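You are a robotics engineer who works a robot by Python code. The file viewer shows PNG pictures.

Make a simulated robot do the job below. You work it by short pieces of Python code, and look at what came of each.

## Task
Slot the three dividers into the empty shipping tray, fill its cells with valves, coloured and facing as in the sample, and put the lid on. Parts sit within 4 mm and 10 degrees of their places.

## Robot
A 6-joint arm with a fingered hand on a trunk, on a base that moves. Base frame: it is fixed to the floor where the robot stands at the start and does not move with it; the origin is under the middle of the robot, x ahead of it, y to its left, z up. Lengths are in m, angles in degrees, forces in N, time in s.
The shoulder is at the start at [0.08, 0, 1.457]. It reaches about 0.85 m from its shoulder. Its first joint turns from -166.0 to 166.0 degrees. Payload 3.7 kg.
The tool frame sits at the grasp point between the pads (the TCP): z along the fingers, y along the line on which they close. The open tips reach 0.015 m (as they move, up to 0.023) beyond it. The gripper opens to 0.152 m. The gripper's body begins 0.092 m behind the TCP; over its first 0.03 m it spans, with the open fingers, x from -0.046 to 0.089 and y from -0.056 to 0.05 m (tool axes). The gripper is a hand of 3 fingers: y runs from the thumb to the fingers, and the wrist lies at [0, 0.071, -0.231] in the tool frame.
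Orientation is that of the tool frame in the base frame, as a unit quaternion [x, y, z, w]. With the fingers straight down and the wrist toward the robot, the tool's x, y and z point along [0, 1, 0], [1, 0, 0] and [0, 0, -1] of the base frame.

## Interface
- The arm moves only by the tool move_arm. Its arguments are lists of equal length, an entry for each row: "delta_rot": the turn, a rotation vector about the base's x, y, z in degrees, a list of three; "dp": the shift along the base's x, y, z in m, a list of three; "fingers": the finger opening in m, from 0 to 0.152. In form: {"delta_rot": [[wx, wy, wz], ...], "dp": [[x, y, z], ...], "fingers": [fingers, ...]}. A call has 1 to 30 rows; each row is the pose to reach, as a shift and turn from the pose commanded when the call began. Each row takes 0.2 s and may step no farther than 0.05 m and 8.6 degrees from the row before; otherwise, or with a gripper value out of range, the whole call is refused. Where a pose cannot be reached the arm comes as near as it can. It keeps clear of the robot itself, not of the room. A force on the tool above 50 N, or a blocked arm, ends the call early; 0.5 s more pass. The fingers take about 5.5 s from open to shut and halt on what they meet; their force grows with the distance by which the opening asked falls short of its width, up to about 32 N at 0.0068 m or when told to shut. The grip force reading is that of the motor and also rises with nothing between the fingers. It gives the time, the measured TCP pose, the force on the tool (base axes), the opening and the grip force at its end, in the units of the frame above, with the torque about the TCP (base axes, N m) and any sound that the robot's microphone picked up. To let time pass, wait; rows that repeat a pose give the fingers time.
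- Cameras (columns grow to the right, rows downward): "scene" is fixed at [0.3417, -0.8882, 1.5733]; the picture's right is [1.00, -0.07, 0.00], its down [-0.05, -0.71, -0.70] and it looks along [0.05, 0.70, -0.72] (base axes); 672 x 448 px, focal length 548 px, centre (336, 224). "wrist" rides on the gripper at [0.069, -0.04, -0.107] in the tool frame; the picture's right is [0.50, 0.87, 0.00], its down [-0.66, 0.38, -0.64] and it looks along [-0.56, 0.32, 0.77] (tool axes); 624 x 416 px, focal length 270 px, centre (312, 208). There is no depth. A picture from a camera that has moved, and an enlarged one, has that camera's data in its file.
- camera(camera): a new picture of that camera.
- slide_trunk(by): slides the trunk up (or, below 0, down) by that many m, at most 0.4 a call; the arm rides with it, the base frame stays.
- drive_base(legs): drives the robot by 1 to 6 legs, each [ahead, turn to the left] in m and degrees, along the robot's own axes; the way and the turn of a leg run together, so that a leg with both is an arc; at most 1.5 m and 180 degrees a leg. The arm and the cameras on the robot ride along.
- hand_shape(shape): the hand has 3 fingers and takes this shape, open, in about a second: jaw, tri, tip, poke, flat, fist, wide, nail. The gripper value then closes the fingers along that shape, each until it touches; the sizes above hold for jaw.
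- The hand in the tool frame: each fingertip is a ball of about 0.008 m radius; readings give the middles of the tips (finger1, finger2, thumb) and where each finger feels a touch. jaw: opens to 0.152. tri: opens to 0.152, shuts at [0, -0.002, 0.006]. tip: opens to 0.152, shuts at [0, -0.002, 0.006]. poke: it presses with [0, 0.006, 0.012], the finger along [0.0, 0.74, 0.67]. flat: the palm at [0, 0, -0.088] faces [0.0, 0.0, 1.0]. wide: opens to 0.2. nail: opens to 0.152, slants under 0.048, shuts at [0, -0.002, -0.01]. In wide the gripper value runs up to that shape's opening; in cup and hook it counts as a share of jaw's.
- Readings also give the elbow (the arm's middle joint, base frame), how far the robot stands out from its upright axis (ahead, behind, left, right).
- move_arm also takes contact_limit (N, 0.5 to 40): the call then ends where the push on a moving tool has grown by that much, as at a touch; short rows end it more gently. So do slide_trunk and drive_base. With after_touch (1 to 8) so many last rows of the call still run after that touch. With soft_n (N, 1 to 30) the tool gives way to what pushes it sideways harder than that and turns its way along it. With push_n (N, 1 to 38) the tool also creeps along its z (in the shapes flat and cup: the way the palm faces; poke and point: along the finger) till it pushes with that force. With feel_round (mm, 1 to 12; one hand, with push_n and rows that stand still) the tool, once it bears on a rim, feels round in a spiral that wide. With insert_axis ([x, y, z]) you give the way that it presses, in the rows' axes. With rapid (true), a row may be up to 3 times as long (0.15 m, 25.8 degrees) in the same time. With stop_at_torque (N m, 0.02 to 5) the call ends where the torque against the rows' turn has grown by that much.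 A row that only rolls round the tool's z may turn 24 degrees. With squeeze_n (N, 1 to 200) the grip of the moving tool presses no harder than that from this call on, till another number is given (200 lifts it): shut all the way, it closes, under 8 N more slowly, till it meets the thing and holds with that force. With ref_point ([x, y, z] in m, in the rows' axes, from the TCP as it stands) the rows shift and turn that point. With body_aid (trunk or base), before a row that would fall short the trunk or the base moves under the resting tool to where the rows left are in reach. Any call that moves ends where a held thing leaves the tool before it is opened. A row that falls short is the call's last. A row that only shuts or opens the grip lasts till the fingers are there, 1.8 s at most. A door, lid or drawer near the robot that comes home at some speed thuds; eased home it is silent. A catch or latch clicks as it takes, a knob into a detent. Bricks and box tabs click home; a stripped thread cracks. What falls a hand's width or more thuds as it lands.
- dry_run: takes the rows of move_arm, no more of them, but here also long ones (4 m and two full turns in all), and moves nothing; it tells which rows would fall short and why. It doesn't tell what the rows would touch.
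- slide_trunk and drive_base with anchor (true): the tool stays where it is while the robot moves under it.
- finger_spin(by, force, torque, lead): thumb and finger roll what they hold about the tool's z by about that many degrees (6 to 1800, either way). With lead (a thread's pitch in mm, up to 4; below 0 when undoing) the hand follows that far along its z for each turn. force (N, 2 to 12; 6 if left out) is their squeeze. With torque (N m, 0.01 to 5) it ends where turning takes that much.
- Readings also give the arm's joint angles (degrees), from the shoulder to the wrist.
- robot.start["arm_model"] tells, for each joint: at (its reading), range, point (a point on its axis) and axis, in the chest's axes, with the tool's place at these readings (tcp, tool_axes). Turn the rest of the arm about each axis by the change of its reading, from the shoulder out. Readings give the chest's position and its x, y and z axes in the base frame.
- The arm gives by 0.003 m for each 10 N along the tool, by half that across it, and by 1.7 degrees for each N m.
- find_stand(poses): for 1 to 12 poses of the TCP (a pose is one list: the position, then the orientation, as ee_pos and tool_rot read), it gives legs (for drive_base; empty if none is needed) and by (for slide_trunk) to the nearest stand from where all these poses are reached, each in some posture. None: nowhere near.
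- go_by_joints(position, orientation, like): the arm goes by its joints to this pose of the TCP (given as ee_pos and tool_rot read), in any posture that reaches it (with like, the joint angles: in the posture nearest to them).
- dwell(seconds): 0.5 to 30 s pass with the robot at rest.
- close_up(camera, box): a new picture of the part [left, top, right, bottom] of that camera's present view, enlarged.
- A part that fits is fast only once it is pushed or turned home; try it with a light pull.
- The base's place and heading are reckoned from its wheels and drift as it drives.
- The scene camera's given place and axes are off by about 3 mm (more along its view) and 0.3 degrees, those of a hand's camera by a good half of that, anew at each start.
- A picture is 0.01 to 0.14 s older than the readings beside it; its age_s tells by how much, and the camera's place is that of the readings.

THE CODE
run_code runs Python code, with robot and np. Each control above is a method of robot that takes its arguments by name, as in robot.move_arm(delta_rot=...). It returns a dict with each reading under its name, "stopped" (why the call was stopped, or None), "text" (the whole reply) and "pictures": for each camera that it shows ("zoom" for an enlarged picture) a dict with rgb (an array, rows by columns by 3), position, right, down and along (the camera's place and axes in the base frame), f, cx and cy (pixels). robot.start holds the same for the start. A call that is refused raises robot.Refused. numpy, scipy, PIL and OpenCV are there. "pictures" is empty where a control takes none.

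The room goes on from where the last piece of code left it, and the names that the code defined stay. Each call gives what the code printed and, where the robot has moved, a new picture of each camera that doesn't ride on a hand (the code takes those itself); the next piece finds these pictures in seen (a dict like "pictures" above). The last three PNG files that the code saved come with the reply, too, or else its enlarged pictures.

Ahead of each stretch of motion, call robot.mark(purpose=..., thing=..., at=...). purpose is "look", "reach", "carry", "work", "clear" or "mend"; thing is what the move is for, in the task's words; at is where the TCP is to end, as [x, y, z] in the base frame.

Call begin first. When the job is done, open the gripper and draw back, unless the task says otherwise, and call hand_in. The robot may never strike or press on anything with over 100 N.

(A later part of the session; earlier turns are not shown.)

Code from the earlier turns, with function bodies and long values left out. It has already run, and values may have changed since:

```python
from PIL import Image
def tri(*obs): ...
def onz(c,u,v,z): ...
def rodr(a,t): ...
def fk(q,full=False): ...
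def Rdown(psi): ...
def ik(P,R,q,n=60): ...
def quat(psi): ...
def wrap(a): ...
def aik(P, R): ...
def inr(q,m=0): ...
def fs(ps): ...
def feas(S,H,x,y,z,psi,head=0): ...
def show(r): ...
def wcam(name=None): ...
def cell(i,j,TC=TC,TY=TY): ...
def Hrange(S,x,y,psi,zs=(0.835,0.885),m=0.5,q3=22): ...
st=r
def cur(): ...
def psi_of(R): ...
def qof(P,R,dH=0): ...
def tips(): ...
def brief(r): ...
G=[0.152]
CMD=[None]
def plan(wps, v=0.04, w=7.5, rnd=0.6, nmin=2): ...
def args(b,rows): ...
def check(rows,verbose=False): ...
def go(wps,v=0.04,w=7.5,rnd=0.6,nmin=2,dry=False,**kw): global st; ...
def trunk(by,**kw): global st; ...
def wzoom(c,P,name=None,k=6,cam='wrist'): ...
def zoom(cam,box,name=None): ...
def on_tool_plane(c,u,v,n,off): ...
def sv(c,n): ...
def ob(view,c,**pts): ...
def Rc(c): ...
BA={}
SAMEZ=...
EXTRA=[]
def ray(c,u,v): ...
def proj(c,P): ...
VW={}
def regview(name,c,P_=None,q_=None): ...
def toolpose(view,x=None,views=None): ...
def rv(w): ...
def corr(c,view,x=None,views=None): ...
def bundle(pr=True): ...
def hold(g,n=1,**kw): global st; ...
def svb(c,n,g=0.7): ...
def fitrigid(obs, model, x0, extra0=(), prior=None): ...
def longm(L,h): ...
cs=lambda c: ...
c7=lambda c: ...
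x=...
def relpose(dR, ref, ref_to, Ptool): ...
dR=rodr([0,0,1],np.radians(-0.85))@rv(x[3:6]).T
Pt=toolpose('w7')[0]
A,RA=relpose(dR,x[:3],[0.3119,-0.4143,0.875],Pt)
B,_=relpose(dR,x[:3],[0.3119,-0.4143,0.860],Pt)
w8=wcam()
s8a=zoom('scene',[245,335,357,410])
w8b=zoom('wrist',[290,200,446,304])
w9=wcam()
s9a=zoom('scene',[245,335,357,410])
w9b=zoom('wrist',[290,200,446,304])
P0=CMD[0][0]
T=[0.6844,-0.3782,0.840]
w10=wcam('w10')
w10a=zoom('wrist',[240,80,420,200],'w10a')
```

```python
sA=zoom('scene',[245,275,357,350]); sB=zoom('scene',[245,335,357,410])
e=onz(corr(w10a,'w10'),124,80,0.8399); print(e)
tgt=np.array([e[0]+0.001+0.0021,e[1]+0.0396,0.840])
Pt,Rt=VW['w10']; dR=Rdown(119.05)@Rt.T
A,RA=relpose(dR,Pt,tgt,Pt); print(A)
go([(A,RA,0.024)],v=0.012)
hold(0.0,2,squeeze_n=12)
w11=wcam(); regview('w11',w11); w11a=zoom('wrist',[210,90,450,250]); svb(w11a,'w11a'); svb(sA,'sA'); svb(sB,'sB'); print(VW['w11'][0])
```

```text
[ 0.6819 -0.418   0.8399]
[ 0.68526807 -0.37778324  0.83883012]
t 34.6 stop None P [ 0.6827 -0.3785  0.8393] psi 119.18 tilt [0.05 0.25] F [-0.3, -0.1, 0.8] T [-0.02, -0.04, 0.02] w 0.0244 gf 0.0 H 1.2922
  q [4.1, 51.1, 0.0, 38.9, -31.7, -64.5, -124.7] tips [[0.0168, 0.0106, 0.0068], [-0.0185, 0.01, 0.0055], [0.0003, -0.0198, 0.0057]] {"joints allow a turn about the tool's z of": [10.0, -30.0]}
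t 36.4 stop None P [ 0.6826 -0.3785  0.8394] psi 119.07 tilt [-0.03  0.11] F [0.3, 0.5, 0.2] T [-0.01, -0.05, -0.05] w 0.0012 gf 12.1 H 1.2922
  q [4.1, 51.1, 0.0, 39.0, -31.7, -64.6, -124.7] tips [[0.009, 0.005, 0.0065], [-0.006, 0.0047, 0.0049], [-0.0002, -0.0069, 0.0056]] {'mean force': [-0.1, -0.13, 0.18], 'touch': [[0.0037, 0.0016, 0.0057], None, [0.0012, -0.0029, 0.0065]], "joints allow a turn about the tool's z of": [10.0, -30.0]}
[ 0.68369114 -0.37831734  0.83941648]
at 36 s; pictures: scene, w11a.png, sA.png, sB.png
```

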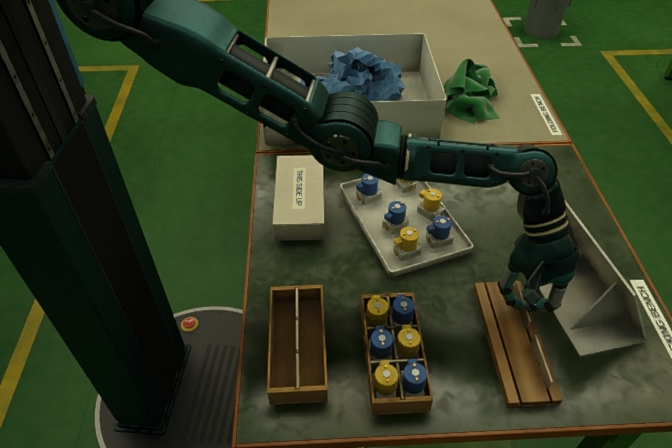

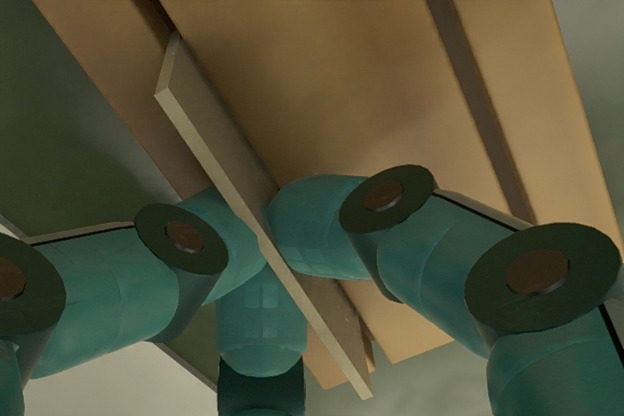

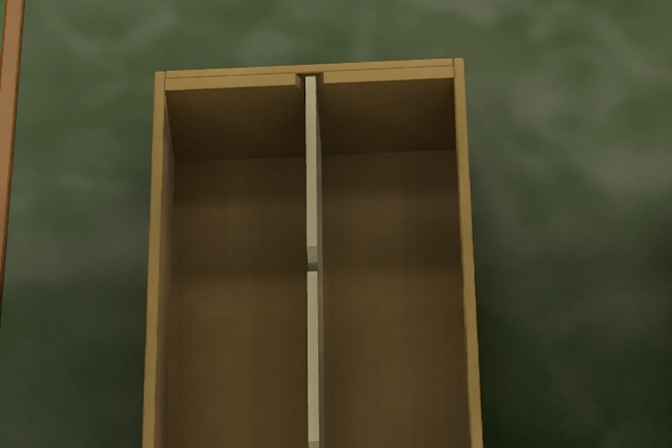

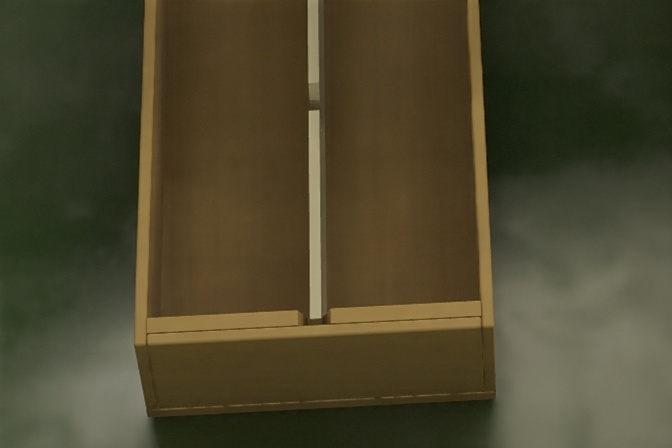

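```python
NF=(onz(cs(sA),312,246,0.837)+onz(cs(sA),312,271,0.837))/2; NN=(onz(cs(sB),314,83,0.837)+onz(cs(sB),314,110,0.837))/2
print(NF,NN,onz(cs(sA),310.5,77,0.837),onz(cs(sB),315.5,319,0.837))
TI=[onz(cs(c),u,v,0.8376) for c,u,v in [(sB,148.5,318.5),(sB,480.5,301.5),(sA,453.5,78),(sA,166.5,91)]]; print(TI,np.mean(TI,0))
robot.mark(purpose='carry',thing='short divider',at=[NF[0],NF[1]-0.002,0.853])
trunk(0.186)
W=[([0.36,-0.385,0.915],42,0.0),([NF[0],NF[1]-0.0021,0.877],29.65,0.0,0.025)]
go(W,dry=True)
```

```text
[ 0.313  -0.3838  0.837 ] [ 0.3122 -0.4435  0.837 ] [ 0.3139 -0.3232  0.837 ] [ 0.3112 -0.5045  0.837 ]
[array([ 0.2711, -0.5018,  0.8376]), array([ 0.3511, -0.5031,  0.8376]), array([ 0.3538, -0.3269,  0.8376]), array([ 0.2739, -0.3257,  0.8376])] [ 0.312475 -0.414375  0.8376  ]
t 39.3 stop None P [ 0.6831 -0.3787  1.0239] psi 119.07 tilt [0.08 0.14] F [0.1, -0.6, -0.1] T [-0.03, 0.04, -0.03] w 0.0013 gf 12.2 H 1.4771
  q [4.1, 51.1, 0.0, 38.8, -31.8, -64.5, -124.6] tips [[0.009, 0.005, 0.0065], [-0.006, 0.0047, 0.0049], [0.0005, -0.0079, 0.005]] {'touch': [[0.0031, 0.0025, 0.0065], None, [0.0004, -0.0033, 0.0059]]}
0 [ 0.675 -0.378  1.021] 116 [   4.   48.   44.  -33.  -68. -123.] 
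1 [ 0.654 -0.378  1.014] 112 [   4.   44.   51.  -34.  -73. -121.] 
2 [ 0.623 -0.379  1.004] 104 [   4.   38.   60.  -36.  -79. -117.] 
3 [ 0.592 -0.38   0.994] 97 [   5.   34.   66.  -37.  -85. -112.] 
4 [ 0.562 -0.381  0.983] 90 [   6.   29.   72.  -39.  -90. -108.] 
5 [ 0.531 -0.381  0.973] 82 [   6.   25.   77.  -40.  -94. -103.] 
6 [ 0.5   -0.382  0.962] 75 [  8.  21.  81. -41. -98. -99.] 
7 [ 0.469 -0.383  0.952] 68 [   9.   18.   84.  -41. -102.  -94.] 
8 [ 0.438 -0.383  0.941] 60 [  11.   14.   87.  -41. -105.  -90.] 
9 [ 0.407 -0.384  0.931] 53 [  13.   10.   90.  -41. -108.  -85.] 
10 [ 0.377 -0.385  0.92 ] 46 [  15.    7.   92.  -40. -110.  -81.] 
11 [ 0.352 -0.385  0.907] 40 [  18.    5.   93.  -39. -111.  -76.] 
12 [ 0.332 -0.386  0.892] 35 [  20.    3.   92.  -38. -110.  -72.] 
13 [ 0.319 -0.386  0.882] 31 [  21.    2.   91.  -37. -110.  -69.] 
14 [ 0.313 -0.386  0.877] 30 [  22.    1.   90.  -36. -109.  -68.] 
every row is in reach
fingertips at the last pose, as now bent (base frame): [[0.311, -0.376, 0.871], [0.318, -0.39, 0.872], [0.305, -0.39, 0.872]]
at 39 s; pictures: scene
```

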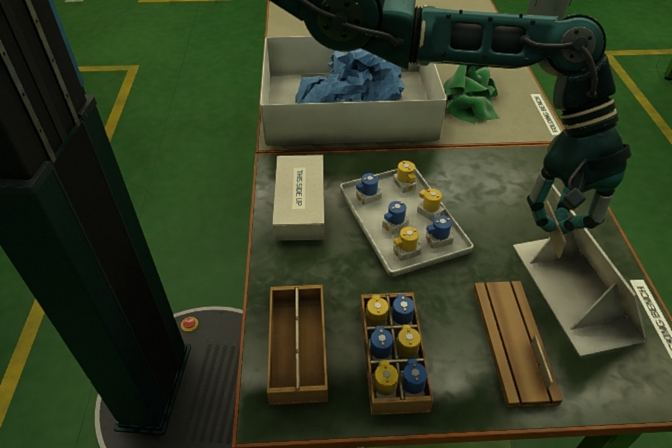

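```python
go(W)
w12=wcam('w12'); regview('w12',w12); w12a=zoom('wrist',[220,70,376,174]); w12b=zoom('wrist',[270,150,426,254]); s12=zoom('scene',[245,280,357,355]); svb(w12a,'w12a'); svb(w12b,'w12b'); svb(s12,'s12'); print(VW['w12'][0])
```

```text
t 42.8 stop None P [ 0.311  -0.3866  0.877 ] psi 29.74 tilt [0.33 0.34] F [0.4, 0.0, 0.3] T [0.02, 0.0, 0.01] w 0.0013 gf 11.9 H 1.4771
  q [22.6, 0.7, 0.0, 90.8, -36.2, -109.2, -68.0] tips [[0.009, 0.005, 0.0065], [-0.006, 0.0047, 0.0049], [0.0005, -0.0079, 0.005]] {'touch': [[0.0035, 0.0018, 0.0063], None, [0.0008, -0.0029, 0.0064]], "joints allow a turn about the tool's z of": [10.0, -100.0]}
[ 0.31159824 -0.38634888  0.8772413 ]
at 43 s; pictures: scene, w12a.png, w12b.png, s12.png
```

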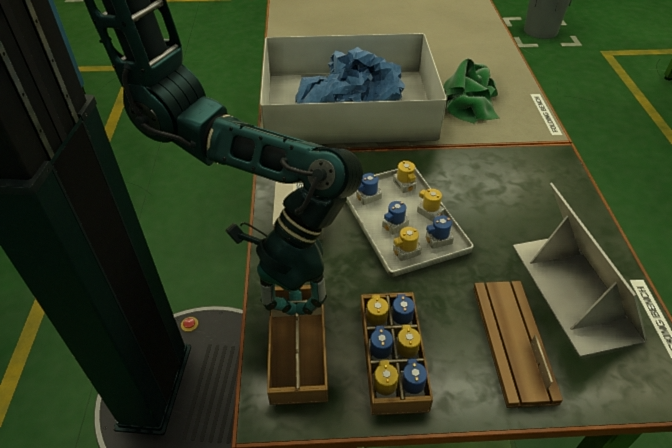

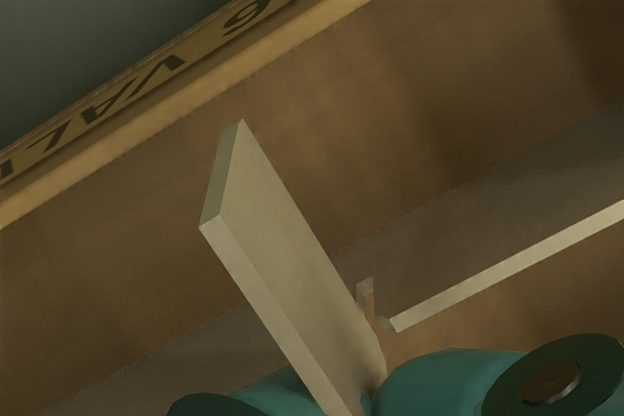

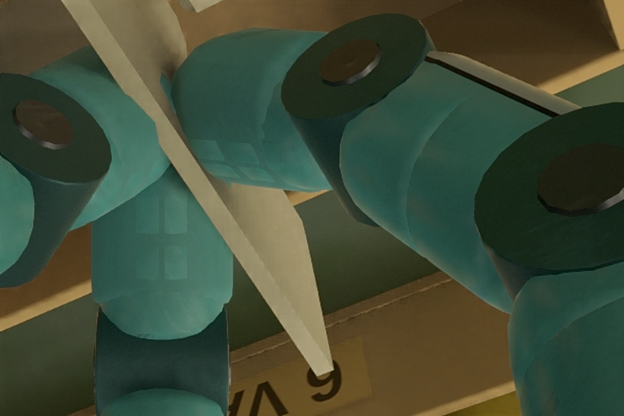

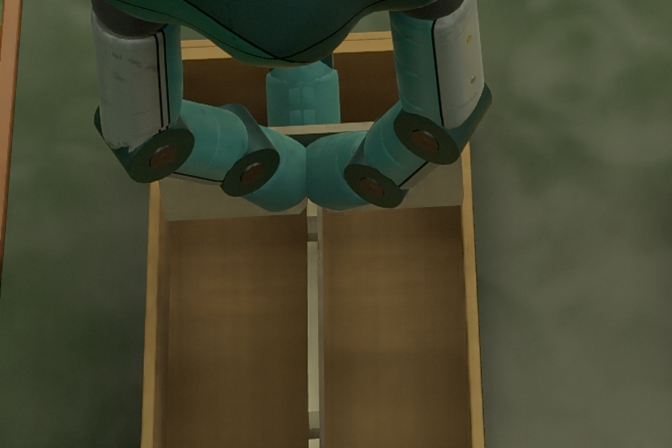

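```python
ob('S',sA,uLd=(312,246),uiFR=(453.5,78),uiFL=(166.5,91),uLc=(312,271)); ob('S',sB,uiNL=(148.5,318.5),uiNR=(480.5,301.5),uLb=(314,83),uLa=(314,110))
ob('w12',w12a,uLd=(395,325)); ob('w12',w12b,uiFR=(619,50))
SAMEZ[0]+=['uiFR','uiFL','uiNL','uiNR','uLd','uLc','uLb','uLa']
def online(view,c,a,b,uv):
    def fn(X,x,views):
        cc=corr(c,view,x,views); A,B=proj(cc,X[a]),proj(cc,X[b]); d=(B-A)/np.linalg.norm(B-A); e=np.array(uv)-A; return (d[0]*e[1]-d[1]*e[0])/1.5
    EXTRA.append(fn)
online('w12',w12a,'uiNL','uiFL',(0,229)); online('w12',w12a,'uiNL','uiFL',(370,0))
bundle(('u',))
th=0.00125
def shortm(L,h): return {a+b+c:(sx*L,sy*th,sz) for a,sx in (('l',-1),('r',1)) for b,sy in (('n',-1),('f',1)) for c,sz in (('t',0),('b',-h))}
cw=lambda c:corr(c,'w12')
x,X=fitrigid([(cw(w12a),'lnt',(199,227)),(cw(w12a),'lft',(218,214)),(cw(w12a),'lfb',(242,118)),(cw(w12a),'lnb',(226,128)),(cw(w12b),'rnt',(321,376)),(cw(w12b),'rft',(333,370)),(cw(w12b),'rfb',(303,221)),
 (cs(s12),'lnb',(163,221)),(cs(s12),'rnb',(463,205)),(cs(s12),('lft','rft'),(270,127)),(cs(s12),('lft','rft'),(372,122)),(cs(s12),('lnt','rnt'),(283,134)),(cs(s12),('lnt','rnt'),(366,130))],shortm,[0.312,-0.384,0.878,0,0,0],[0.0397,0.033])
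print({k:v.round(4) for k,v in X.items()},toolpose('w12')[0])
```

```text
odo [-0.0029 -0.0001] -0.29 scene [ 0.0034  0.0032 -0.0036] [-0.18  0.01  0.08] mount [ 0.001   0.     -0.0007] +- [0.0006 0.0006 0.0012] [ 0.08 -0.01  0.07] rms 0.45
uLa [ 0.3105 -0.448   0.8377]; uLb [ 0.3107 -0.4402  0.8377]; uLc [ 0.3113 -0.3885  0.8377]; uLd [ 0.3118 -0.3806  0.8377]; uiFL [ 0.2719 -0.326   0.8377]; uiFR [ 0.3523 -0.3274  0.8377]; uiNL [ 0.2693 -0.5021  0.8377]; uiNR [ 0.3495 -0.5034  0.8377]; sd [0.0006 0.0006 0.0014]
fit [ 0.312  -0.3821  0.8792] [-2.08 -1.38 -1.01] [0.0394 0.0342] res [-0.2  0.2  1.1  1.3 -0.9 -1.6 -1.4 -1.5 -3.  -0.6  1.1 -1.1  0.5  1.5
  3.9  0.4  1.4 -1.2  0.1  1.1  0.2  1. ]
{'lnt': array([ 0.2726, -0.3827,  0.8782]), 'lnb': array([ 0.2734, -0.384 ,  0.8441]), 'lft': array([ 0.2726, -0.3802,  0.8782]), 'lfb': array([ 0.2734, -0.3815,  0.844 ]), 'rnt': array([ 0.3513, -0.3841,  0.8802]), 'rnb': array([ 0.3522, -0.3853,  0.846 ]), 'rft': array([ 0.3514, -0.3816,  0.8801]), 'rfb': array([ 0.3522, -0.3828,  0.8459])} [ 0.31172051 -0.38619103  0.87695429]
at 43 s; pictures: none, as the robot has not moved
```

```python
dR=rodr([0,0,1],np.radians(-0.88))@rv(x[3:6]).T
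Pt=toolpose('w12')[0]
A,RA=relpose(dR,x[:3],[0.3113,-0.3846,0.8738],Pt)
go([(A,RA,0.0)],v=0.004)
w13=wcam(); regview('w13',w13); w13a=zoom('wrist',[220,70,376,174]); w13b=zoom('wrist',[270,150,426,254]); s13=zoom('scene',[245,280,357,355]); svb(w13a,'w13a'); svb(w13b,'w13b'); print(VW['w13'][0])
def crop(c,boxes,name,k=4,g=0.7):
    ims=[]
    for (u,v,hw,hh) in boxes:
        im=Image.fromarray((255*(c['rgb']/255.)**g).astype(np.uint8)).crop((u-hw,v-hh,u+hw,v+hh)).resize((2*hw*k,2*hh*k),Image.BICUBIC); ims.append(np.array(im))
    Image.fromarray(np.concatenate(ims,1)).save(name+'.png')
crop(s13,[(320,200,200,100)],'s13',k=3)
```

```text
t 44.1 stop None P [ 0.3103 -0.3885  0.8717] psi 29.74 tilt [-0.99  2.17] F [0.2, 0.1, 0.2] T [0.0, 0.0, -0.01] w 0.001 gf 11.8 H 1.4771
  q [23.7, 2.4, 0.0, 87.5, -35.7, -108.9, -69.3] tips [[0.009, 0.005, 0.0065], [-0.006, 0.0047, 0.0049], [-0.0001, -0.0065, 0.005]] {'touch': [[0.004, 0.0009, 0.0064], None, [0.0011, -0.0028, 0.0056]], "joints allow a turn about the tool's z of": [10.0, -100.0]}
[ 0.31139236 -0.38823693  0.8722588 ]
at 44 s; pictures: scene, w13a.png, w13b.png, s13.png
```

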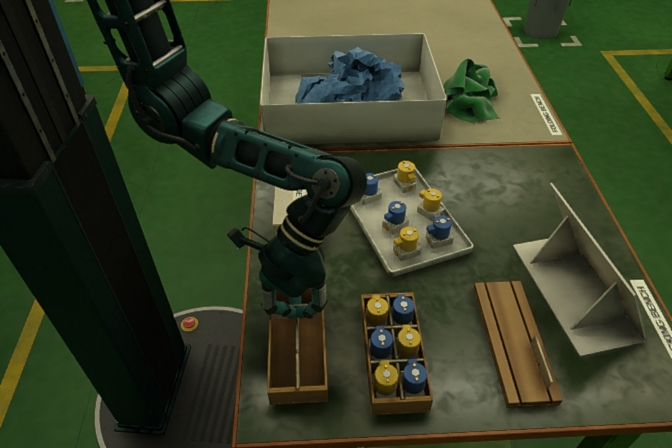

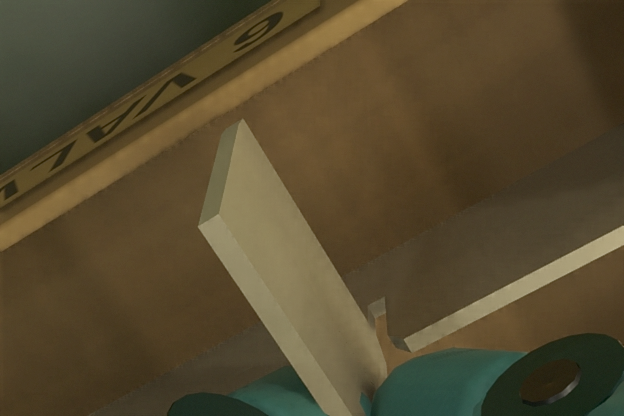

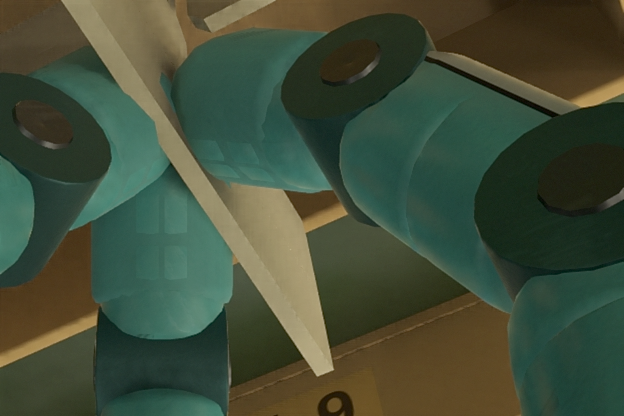

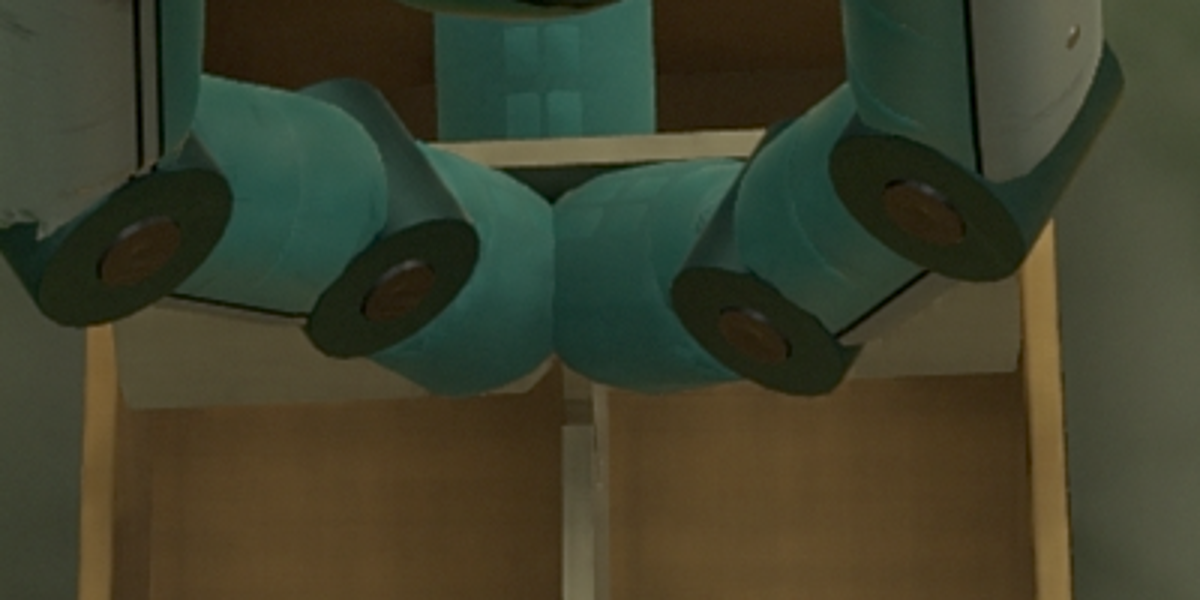

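```python
go([(A+[-0.0002,0,-0.0195],RA,0.0)],v=0.004,contact_limit=3)
w14=wcam(); regview('w14',w14); w14a=zoom('wrist',[210,70,450,230]); s14=zoom('scene',[245,280,357,355]); svb(w14a,'w14a'); svb(s14,'s14')
```

```text
t 46.0 stop None P [ 0.3097 -0.3889  0.8531] psi 29.74 tilt [-0.9   2.11] F [0.1, -0.1, 2.5] T [0.05, -0.01, 0.03] w 0.0014 gf 12.4 H 1.4771
  q [23.7, 3.0, 0.0, 82.7, -35.0, -105.4, -66.8] tips [[0.009, 0.005, 0.0065], [-0.006, 0.0047, 0.0049], [-0.0001, -0.0065, 0.005]] {'touch': [[0.0056, 0.0035, 0.0073], None, [0.0017, -0.0028, 0.006]], "joints allow a turn about the tool's z of": [20.0, -100.0]}
at 46 s; pictures: scene, w14a.png, s14.png
```

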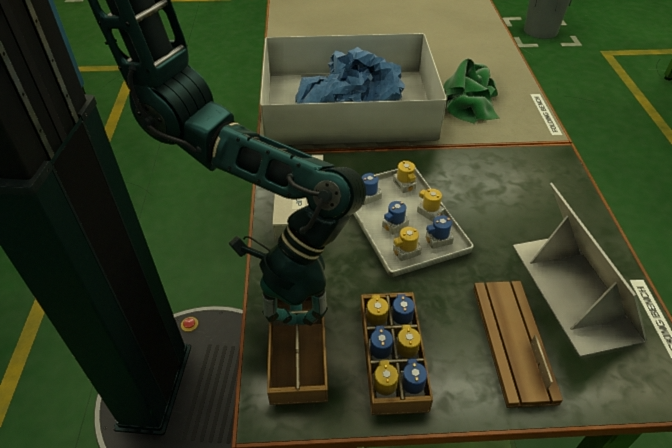

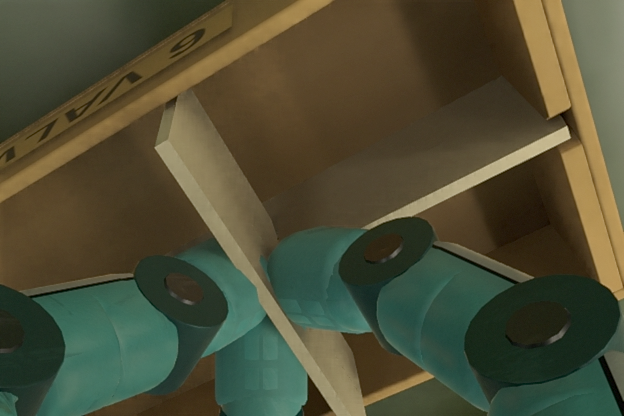

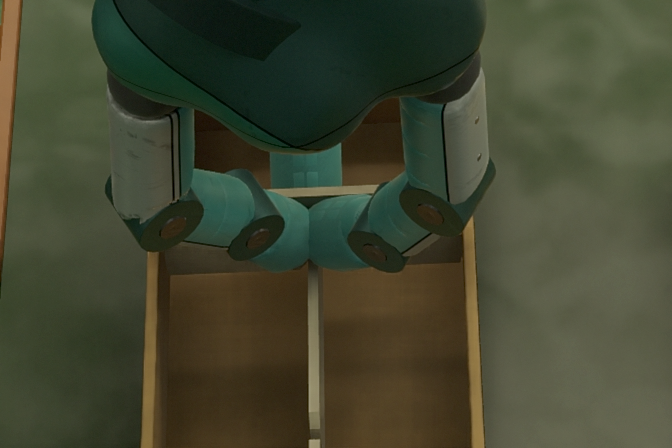

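```python
def rel(dps,fs,**kw):
    global st
    st=robot.move_arm(dp=dps,delta_rot=[[0,0,0]]*len(dps),fingers=fs,**kw); G[0]=fs[-1]
    CMD[0]=None if (st['stopped'] or CMD[0] is None) else (CMD[0][0]+np.array(dps[-1]),CMD[0][1])
    brief(st)
robot.mark(purpose='clear',thing='short divider',at=[0.311,-0.388,0.88])
rel([[0,0,0.0015],[0,0,0.0015]],[0.0,0.016])
w15=wcam(); regview('w15',w15); w15a=zoom('wrist',[210,70,450,230]); s15=zoom('scene',[245,280,357,355]); svb(w15a,'w15a'); svb(s15,'s15')
```

```text
t 47.4 stop None P [ 0.3095 -0.3892  0.8534] psi 29.74 tilt [-0.99  2.17] F [0.9, 0.1, 0.4] T [0.01, 0.02, -0.02] w 0.0167 gf 0.0 H 1.4771
  q [23.7, 3.0, 0.0, 82.8, -35.0, -105.5, -66.8] tips [[0.0149, 0.0089, 0.0062], [-0.0143, 0.0072, 0.0058], [-0.0001, -0.0153, 0.0054]] {"joints allow a turn about the tool's z of": [20.0, -100.0]}
at 47 s; pictures: scene, w15a.png, s15.png
```

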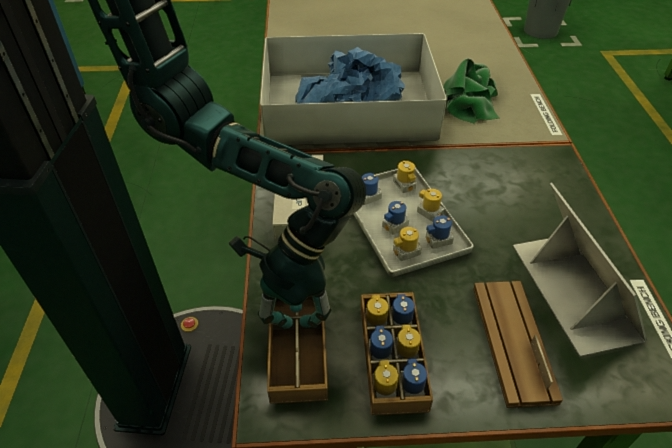

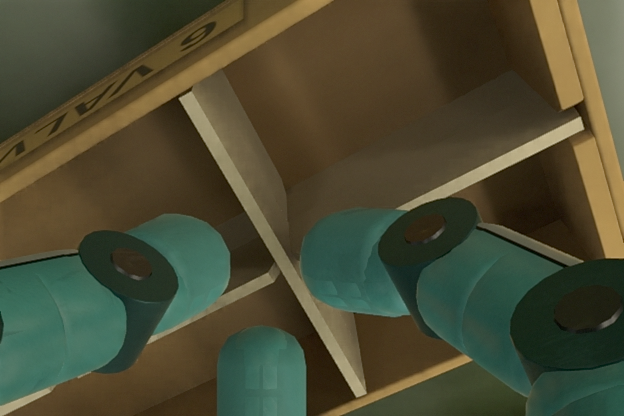

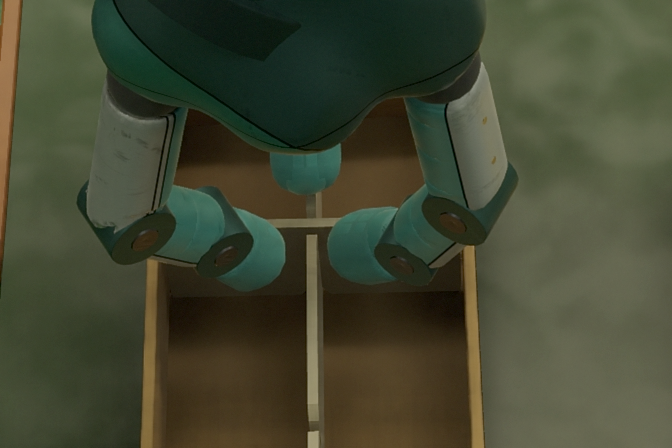

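```python
PT_=BA['pts']; m=(PT_['s1n']+PT_['s1f'])/2; d=PT_['s1f']-PT_['s1n']; hd=np.degrees(np.arctan2(d[1],d[0])); print(m,hd)
T=[m[0]+0.0035,m[1],0.840]
robot.mark(purpose='reach',thing='short divider',at=T)
P0,R0=CMD[0]
W=[(P0+[0,0,0.025],R0,0.024,0.02),([T[0]+0.001,T[1],1.121],hd+30.3,0.024)]
b,rows=plan(W); print(check(rows),robot.dry_run(**args(b,rows))['text'], qof([T[0],T[1],0.838],Rdown(119),-0.255))
go(W)
sA=zoom('scene',[245,275,357,350]); sB=zoom('scene',[245,335,357,410]); svb(sA,'sA'); svb(sB,'sB')
```

```text
[ 0.67823773 -0.48235433  0.83983601] 88.86734048892558
True every row is in reach
fingertips at the last pose, as now bent (base frame): [[0.663, -0.482, 1.115], [0.689, -0.469, 1.115], [0.689, -0.497, 1.115]] [  14.17930221   61.21386729   32.12393626  -26.49206683  -62.55257337
 -136.16733177]
t 51.0 stop None P [ 0.6801 -0.4829  1.1203] psi 119.18 tilt [-0.42  0.25] F [-0.8, 0.7, -0.4] T [-0.03, -0.02, 0.02] w 0.0241 gf 0.1 H 1.4771
  q [14.3, 61.7, 0.0, 37.1, -25.1, -67.7, -139.4] tips [[0.0184, 0.0107, 0.0066], [-0.016, 0.0104, 0.006], [0.0005, -0.02, 0.0057]] {"joints allow a turn about the tool's z of": [10.0, -20.0]}
at 51 s; pictures: scene, sA.png, sB.png
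```

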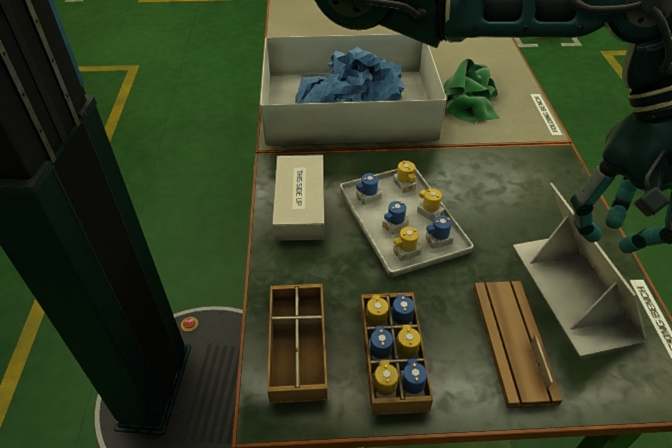

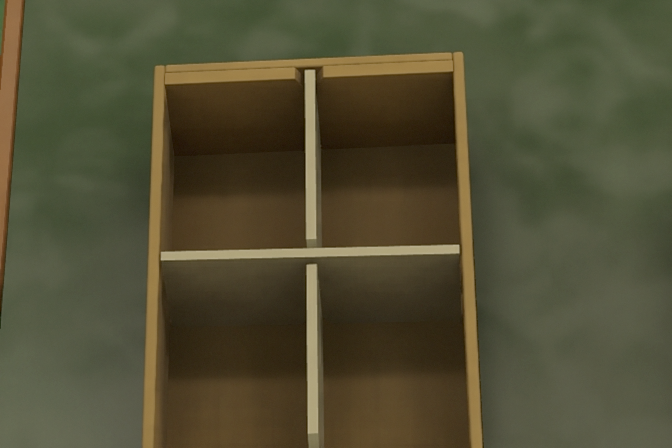

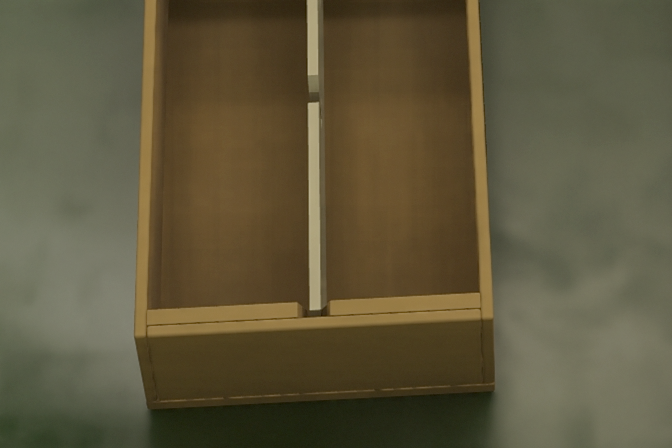

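```python
trunk(-0.255)
w16=wcam(); regview('w16',w16); w16a=zoom('wrist',[230,80,440,220],'w16a')
for n in ['s1n','s1f']: print(n,BA['pts'][n].round(4),proj(corr(w16a,'w16'),BA['pts'][n]))
print(VW['w16'][0])
```

```text
t 54.6 stop None P [ 0.6802 -0.483   0.8663] psi 119.29 tilt [-0.2  0.3] F [0.3, 0.0, -0.8] T [-0.02, -0.02, 0.01] w 0.0241 gf 0.1 H 1.224
  q [14.2, 61.5, 0.0, 37.3, -25.1, -67.7, -139.1] tips [[0.0184, 0.0107, 0.0066], [-0.016, 0.0104, 0.006], [0.0005, -0.02, 0.0057]] {}
s1n [ 0.6775 -0.5221  0.8398] [132.41909675  68.60336391]
s1f [ 0.679  -0.4426  0.8398] [338.88980193 386.731257  ]
[ 0.68051961 -0.4825217   0.86661867]
at 55 s; pictures: scene, w16a.png
```

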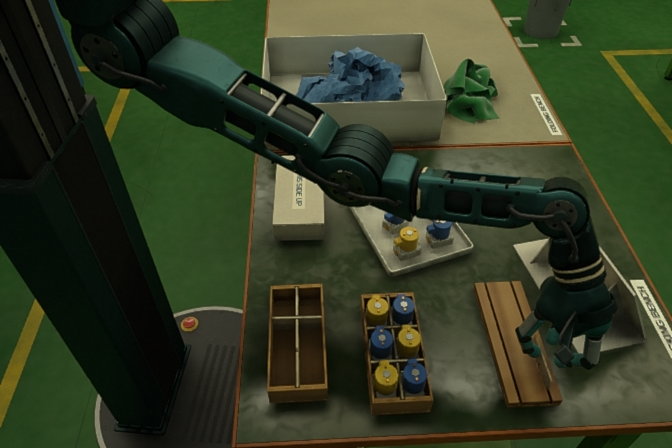

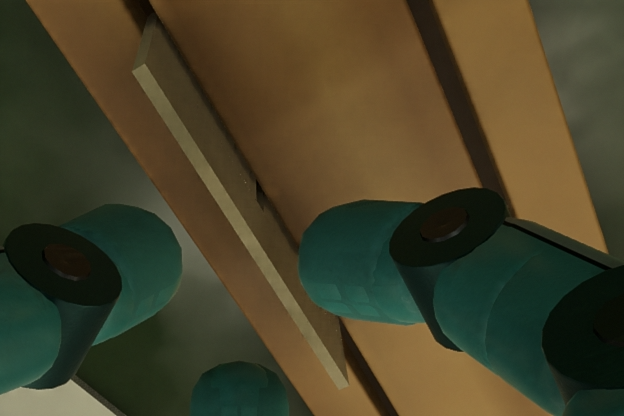

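```python
c=corr(w16a,'w16'); e1=onz(c,139,67,0.8398); e2=onz(c,343,388,0.8398); m=(e1+e2)/2; print(e1,e2)
Pt,Rt=VW['w16']; dR=Rdown(119.1)@Rt.T
A,RA=relpose(dR,Pt,[m[0]+0.0036,m[1],0.8403],Pt); print(A)
go([(A,RA,0.024)],v=0.012)
hold(0.0,2,squeeze_n=12)
w17=wcam(); regview('w17',w17); w17a=zoom('wrist',[210,90,450,250]); svb(w17a,'w17a'); print(VW['w17'][0])
NN=(onz(cs(sB),313,75,0.8377)+onz(cs(sB),313.5,102,0.8377))/2
TI=[onz(cs(c),u,v,0.8377) for c,u,v in [(sB,147.5,310),(sB,479.5,293),(sA,452.5,71.5),(sA,166,84.5)]]; print(NN,TI,np.mean(TI,0))
if st.get('touch') and st['touch'][0] is not None:
    robot.mark(purpose='carry',thing='short divider',at=[NN[0],NN[1]-0.0036,0.855])
    trunk(0.254)
    W=[([0.36,-0.445,0.915],42,0.0),([NN[0]+0.0008,NN[1]-0.0032,0.8745],29.65,0.0,0.025)]
    go(W)
    w18=wcam(); regview('w18',w18); w18a=zoom('wrist',[220,70,376,174]); w18b=zoom('wrist',[270,150,426,254]); s18=zoom('scene',[245,310,357,385]); svb(w18a,'w18a'); svb(w18b,'w18b'); crop(s18,[(320,220,200,100)],'s18',k=3); print(VW['w18'][0])
```

```text
[ 0.6764 -0.5217  0.8398] [ 0.6784 -0.4418  0.8398]
[ 0.68321812 -0.48158263  0.83968133]
t 55.8 stop None P [ 0.6821 -0.4832  0.8384] psi 119.18 tilt [-0.31  0.27] F [0.2, -0.4, 0.1] T [0.02, 0.02, -0.03] w 0.0241 gf 0.1 H 1.2241
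  q [14.2, 62.5, 0.0, 29.2, -26.6, -61.3, -135.8] tips [[0.0184, 0.0107, 0.0066], [-0.016, 0.0104, 0.006], [0.0005, -0.02, 0.0057]] {"joints allow a turn about the tool's z of": [10.0, -20.0]}
t 57.6 stop None P [ 0.6821 -0.4831  0.8382] psi 119.18 tilt [-0.28  0.16] F [0.2, -0.3, 0.2] T [0.03, 0.02, -0.01] w 0.003 gf 12.5 H 1.224
  q [14.2, 62.4, 0.0, 29.3, -26.6, -61.4, -135.7] tips [[0.0087, 0.0059, 0.0058], [-0.0061, 0.0044, 0.0043], [-0.0003, -0.0063, 0.0056]] {'mean force': [-0.03, -0.05, 0.1], 'touch': [[0.0044, 0.0016, 0.0065], [-0.0021, 0.0024, 0.0055], [0.0007, -0.0033, 0.0054]], "joints allow a turn about the tool's z of": [10.0, -20.0]}
[ 0.68312686 -0.48292007  0.83785767]
[ 0.31045 -0.4418   0.8377 ] [array([ 0.2692, -0.4999,  0.8377]), array([ 0.3494, -0.5012,  0.8377]), array([ 0.352 , -0.3249,  0.8377]), array([ 0.2721, -0.3238,  0.8377])] [ 0.310675 -0.41245   0.8377  ]
t 61.8 stop None P [ 0.6814 -0.4822  1.0923] psi 119.29 tilt [-0.14  0.08] F [-0.7, -0.4, -0.9] T [0.02, 0.01, 0.0] w 0.003 gf 12.3 H 1.4759
  q [14.2, 61.7, 0.0, 31.1, -26.5, -62.1, -136.2] tips [[0.0087, 0.0059, 0.0058], [-0.0063, 0.0028, 0.0053], [-0.0003, -0.0063, 0.0056]] {'touch': [[0.0038, 0.0012, 0.0067], [-0.0025, 0.003, 0.0049], [0.0017, -0.0032, 0.0055]]}
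t 65.2 stop None P [ 0.3106 -0.4456  0.8744] psi 29.84 tilt [0.02 0.26] F [-1.1, -1.4, 1.0] T [-0.03, 0.01, 0.0] w 0.003 gf 12.4 H 1.4759
  q [31.4, 7.0, 0.0, 82.5, -37.9, -102.5, -74.3] tips [[0.0087, 0.0059, 0.0058], [-0.0063, 0.0028, 0.0053], [-0.0003, -0.0063, 0.0056]] {'touch': [[0.0046, 0.0019, 0.0061], [-0.0016, 0.0034, 0.0047], [0.0014, -0.0029, 0.005]], "joints allow a turn about the tool's z of": [20.0, -90.0]}
[ 0.31075253 -0.44687981  0.87395583]
at 65 s; pictures: scene, w18a.png, w18b.png, s18.png
```

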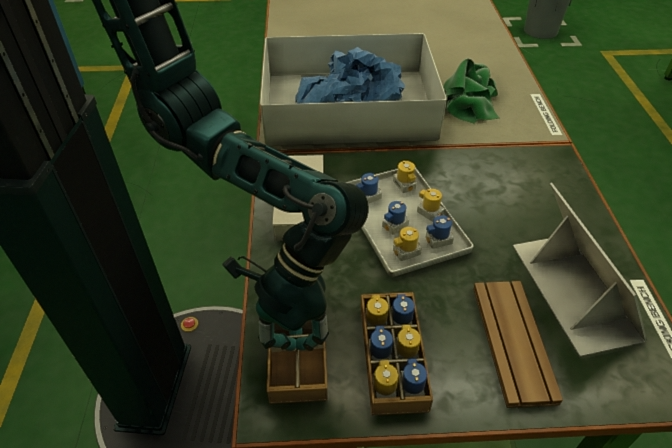

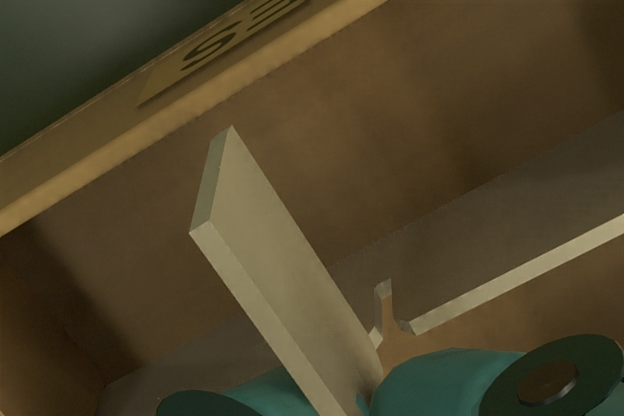

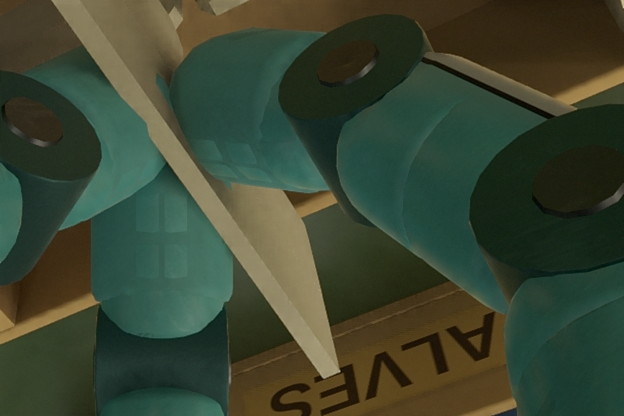

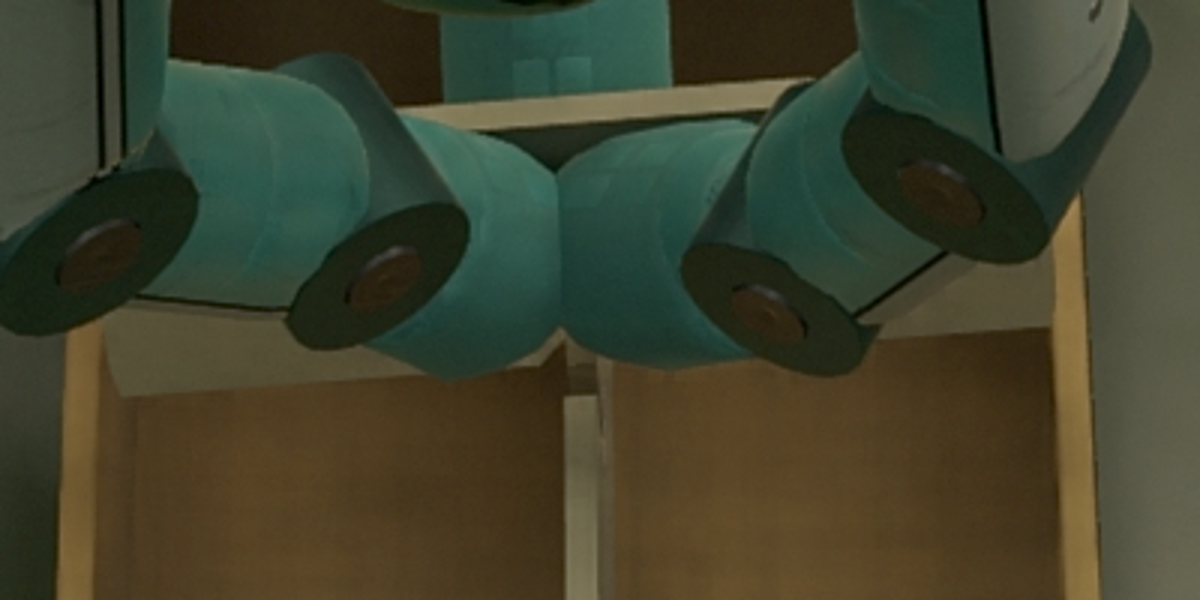

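```python
ob('S',sA,viFR=(452.5,71.5),viFL=(166,84.5)); ob('S',sB,viNL=(147.5,310),viNR=(479.5,293),vLb=(313,75),vLa=(313.5,102))
ob('w18',w18a,vLb=(412,328)); ob('w18',w18b,viNR=(14,323))
SAMEZ[0]+=['viFR','viFL','viNL','viNR','vLb','vLa']
online('w18',w18a,'viNL','viFL',(0,237)); online('w18',w18a,'viNL','viFL',(387,0))
bundle(('v',))
cw=lambda c:corr(c,'w18')
x,X=fitrigid([(cw(w18a),'lnt',(189,233)),(cw(w18a),'lft',(209,220)),(cw(w18a),'lfb',(232,125)),(cw(w18a),'lnb',(215,136)),(cw(w18b),'rnt',(325,378)),(cw(w18b),'rft',(339,372)),(cw(w18b),'rfb',(302,221)),
 (cs(s18),'lnb',(160.7,252.3)),(cs(s18),'rnb',(471,228.7)),(cs(s18),('lft','rft'),(253.3,155.7)),(cs(s18),('lft','rft'),(389.3,145.7)),(cs(s18),('lnt','rnt'),(280,163.7)),(cs(s18),('lnt','rnt'),(375,156.3))],shortm,[0.312,-0.444,0.878,0,0,0],[0.0397,0.033])
print({k:v.round(4) for k,v in X.items()},toolpose('w18')[0])
```

```text
odo [-0.0029 -0.0005] -0.29 scene [ 0.0034  0.0032 -0.0036] [-0.17  0.02  0.09] mount [ 0.0012 -0.0001 -0.0007] +- [0.0005 0.0005 0.0012] [0.07 0.   0.07] rms 0.43
vLa [ 0.3103 -0.4459  0.8377]; vLb [ 0.3105 -0.4382  0.8378]; viFL [ 0.2719 -0.3239  0.8377]; viFR [ 0.3519 -0.3251  0.8377]; viNL [ 0.269  -0.5001  0.8377]; viNR [ 0.3492 -0.5014  0.8377]; sd [0.0006 0.0006 0.0014]
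fit [ 0.3105 -0.4427  0.8767] [-3.1  -1.46  0.39] [0.0393 0.0348] res [ 0.6  0.7  0.6  1.1 -1.1 -1.  -0.2 -1.5 -2.5 -0.7 -0.5 -1.6  1.9  2.3
  0.7  2.   1.2 -0.1 -0.3  0.8  1.5  1.8]
{'lnt': array([ 0.2713, -0.4442,  0.8758]), 'lnb': array([ 0.2722, -0.4461,  0.8411]), 'lft': array([ 0.2713, -0.4417,  0.8757]), 'lfb': array([ 0.2722, -0.4436,  0.841 ]), 'rnt': array([ 0.3498, -0.4436,  0.8778]), 'rnb': array([ 0.3507, -0.4455,  0.8431]), 'rft': array([ 0.3498, -0.4411,  0.8776]), 'rfb': array([ 0.3507, -0.443 ,  0.8429])} [ 0.31068509 -0.44664997  0.87382276]
at 65 s; pictures: none, as the robot has not moved
```

```python
dR=rodr([0,0,1],np.radians(-0.9))@rv(x[3:6]).T
Pt=toolpose('w18')[0]
A,RA=relpose(dR,x[:3],[0.3101,-0.4421,0.8738],Pt)
go([(A,RA,0.0)],v=0.004)
w19=wcam(); regview('w19',w19); w19a=zoom('wrist',[220,70,376,174]); s19=zoom('scene',[245,310,357,385]); svb(w19a,'w19a'); crop(s19,[(320,220,200,100)],'s19',k=3); print(VW['w19'][0])
```

```text
t 66.1 stop None P [ 0.3103 -0.4455  0.8696] psi 28.49 tilt [-1.29  3.43] F [-0.1, 0.4, -0.7] T [0.0, 0.04, -0.02] w 0.003 gf 11.7 H 1.4759
  q [32.5, 9.2, 0.0, 79.0, -36.6, -103.8, -75.2] tips [[0.0087, 0.0059, 0.0058], [-0.0063, 0.0028, 0.0053], [-0.0003, -0.0063, 0.0056]] {'touch': [[0.0044, 0.0023, 0.0061], [-0.002, 0.0026, 0.005], [0.0016, -0.0038, 0.0044]], "joints allow a turn about the tool's z of": [20.0, -90.0]}
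[ 0.31040895 -0.44566817  0.86991932]
at 66 s; pictures: scene, w19a.png, s19.png
```

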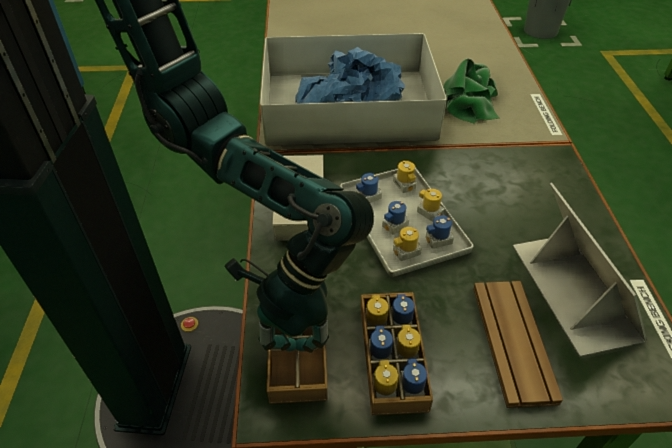

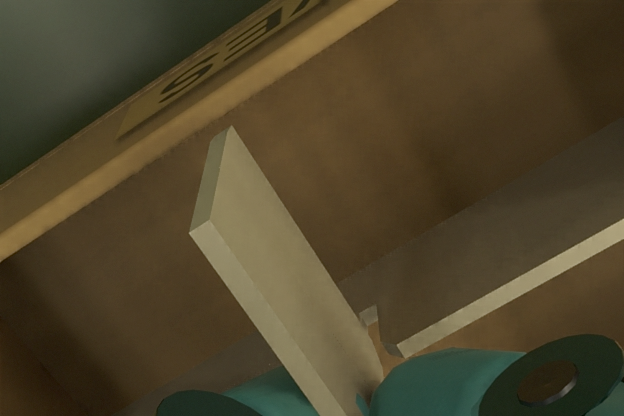

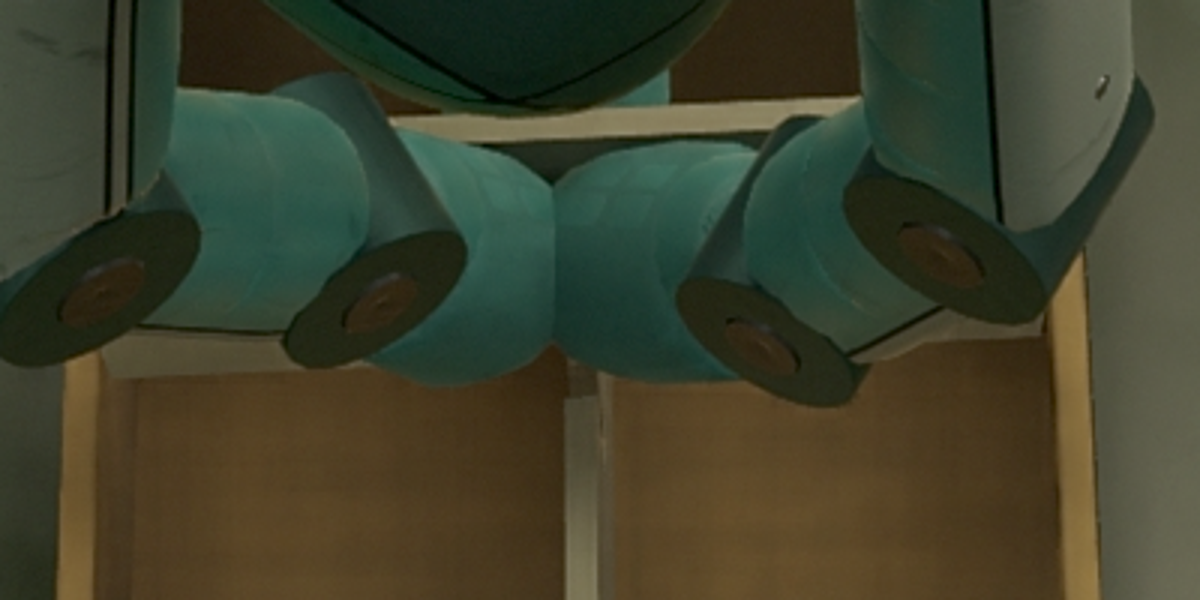

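```python
go([(A+[0,0,-0.0145],RA,0.0)],v=0.004,contact_limit=3)
if not st['stopped']:
    robot.mark(purpose='clear',thing='short divider',at=[0.310,-0.445,0.88])
    hold(0.012,1)
w20=wcam(); regview('w20',w20); w20a=zoom('wrist',[210,70,450,230]); s20=zoom('scene',[245,310,357,385]); svb(w20a,'w20a'); svb(s20,'s20')
```

```text
t 67.7 stop None P [ 0.3081 -0.4451  0.8562] psi 28.49 tilt [-1.29  3.43] F [0.6, 0.0, -0.6] T [0.04, -0.01, 0.0] w 0.003 gf 12.0 H 1.4759
  q [32.5, 9.6, 0.0, 75.1, -36.2, -101.0, -73.2] tips [[0.0087, 0.0059, 0.0058], [-0.0063, 0.0028, 0.0053], [-0.0003, -0.0063, 0.0056]] {'touch': [[0.0036, 0.0024, 0.0062], [-0.0017, 0.0035, 0.0044], [0.0012, -0.0026, 0.0051]], "joints allow a turn about the tool's z of": [30.0, -90.0]}
t 68.8 stop None P [ 0.3082 -0.4451  0.8562] psi 28.49 tilt [-1.29  3.43] F [0.3, 0.1, 0.1] T [0.01, 0.03, 0.02] w 0.0136 gf 0.0 H 1.4759
  q [32.5, 9.6, 0.0, 75.1, -36.2, -101.0, -73.2] tips [[0.0135, 0.0073, 0.0062], [-0.0126, 0.0084, 0.0063], [-0.0008, -0.015, 0.0062]] {'mean force': [0.31, 0.14, 0.18], "joints allow a turn about the tool's z of": [30.0, -90.0]}
at 69 s; pictures: scene, w20a.png, s20.png
```

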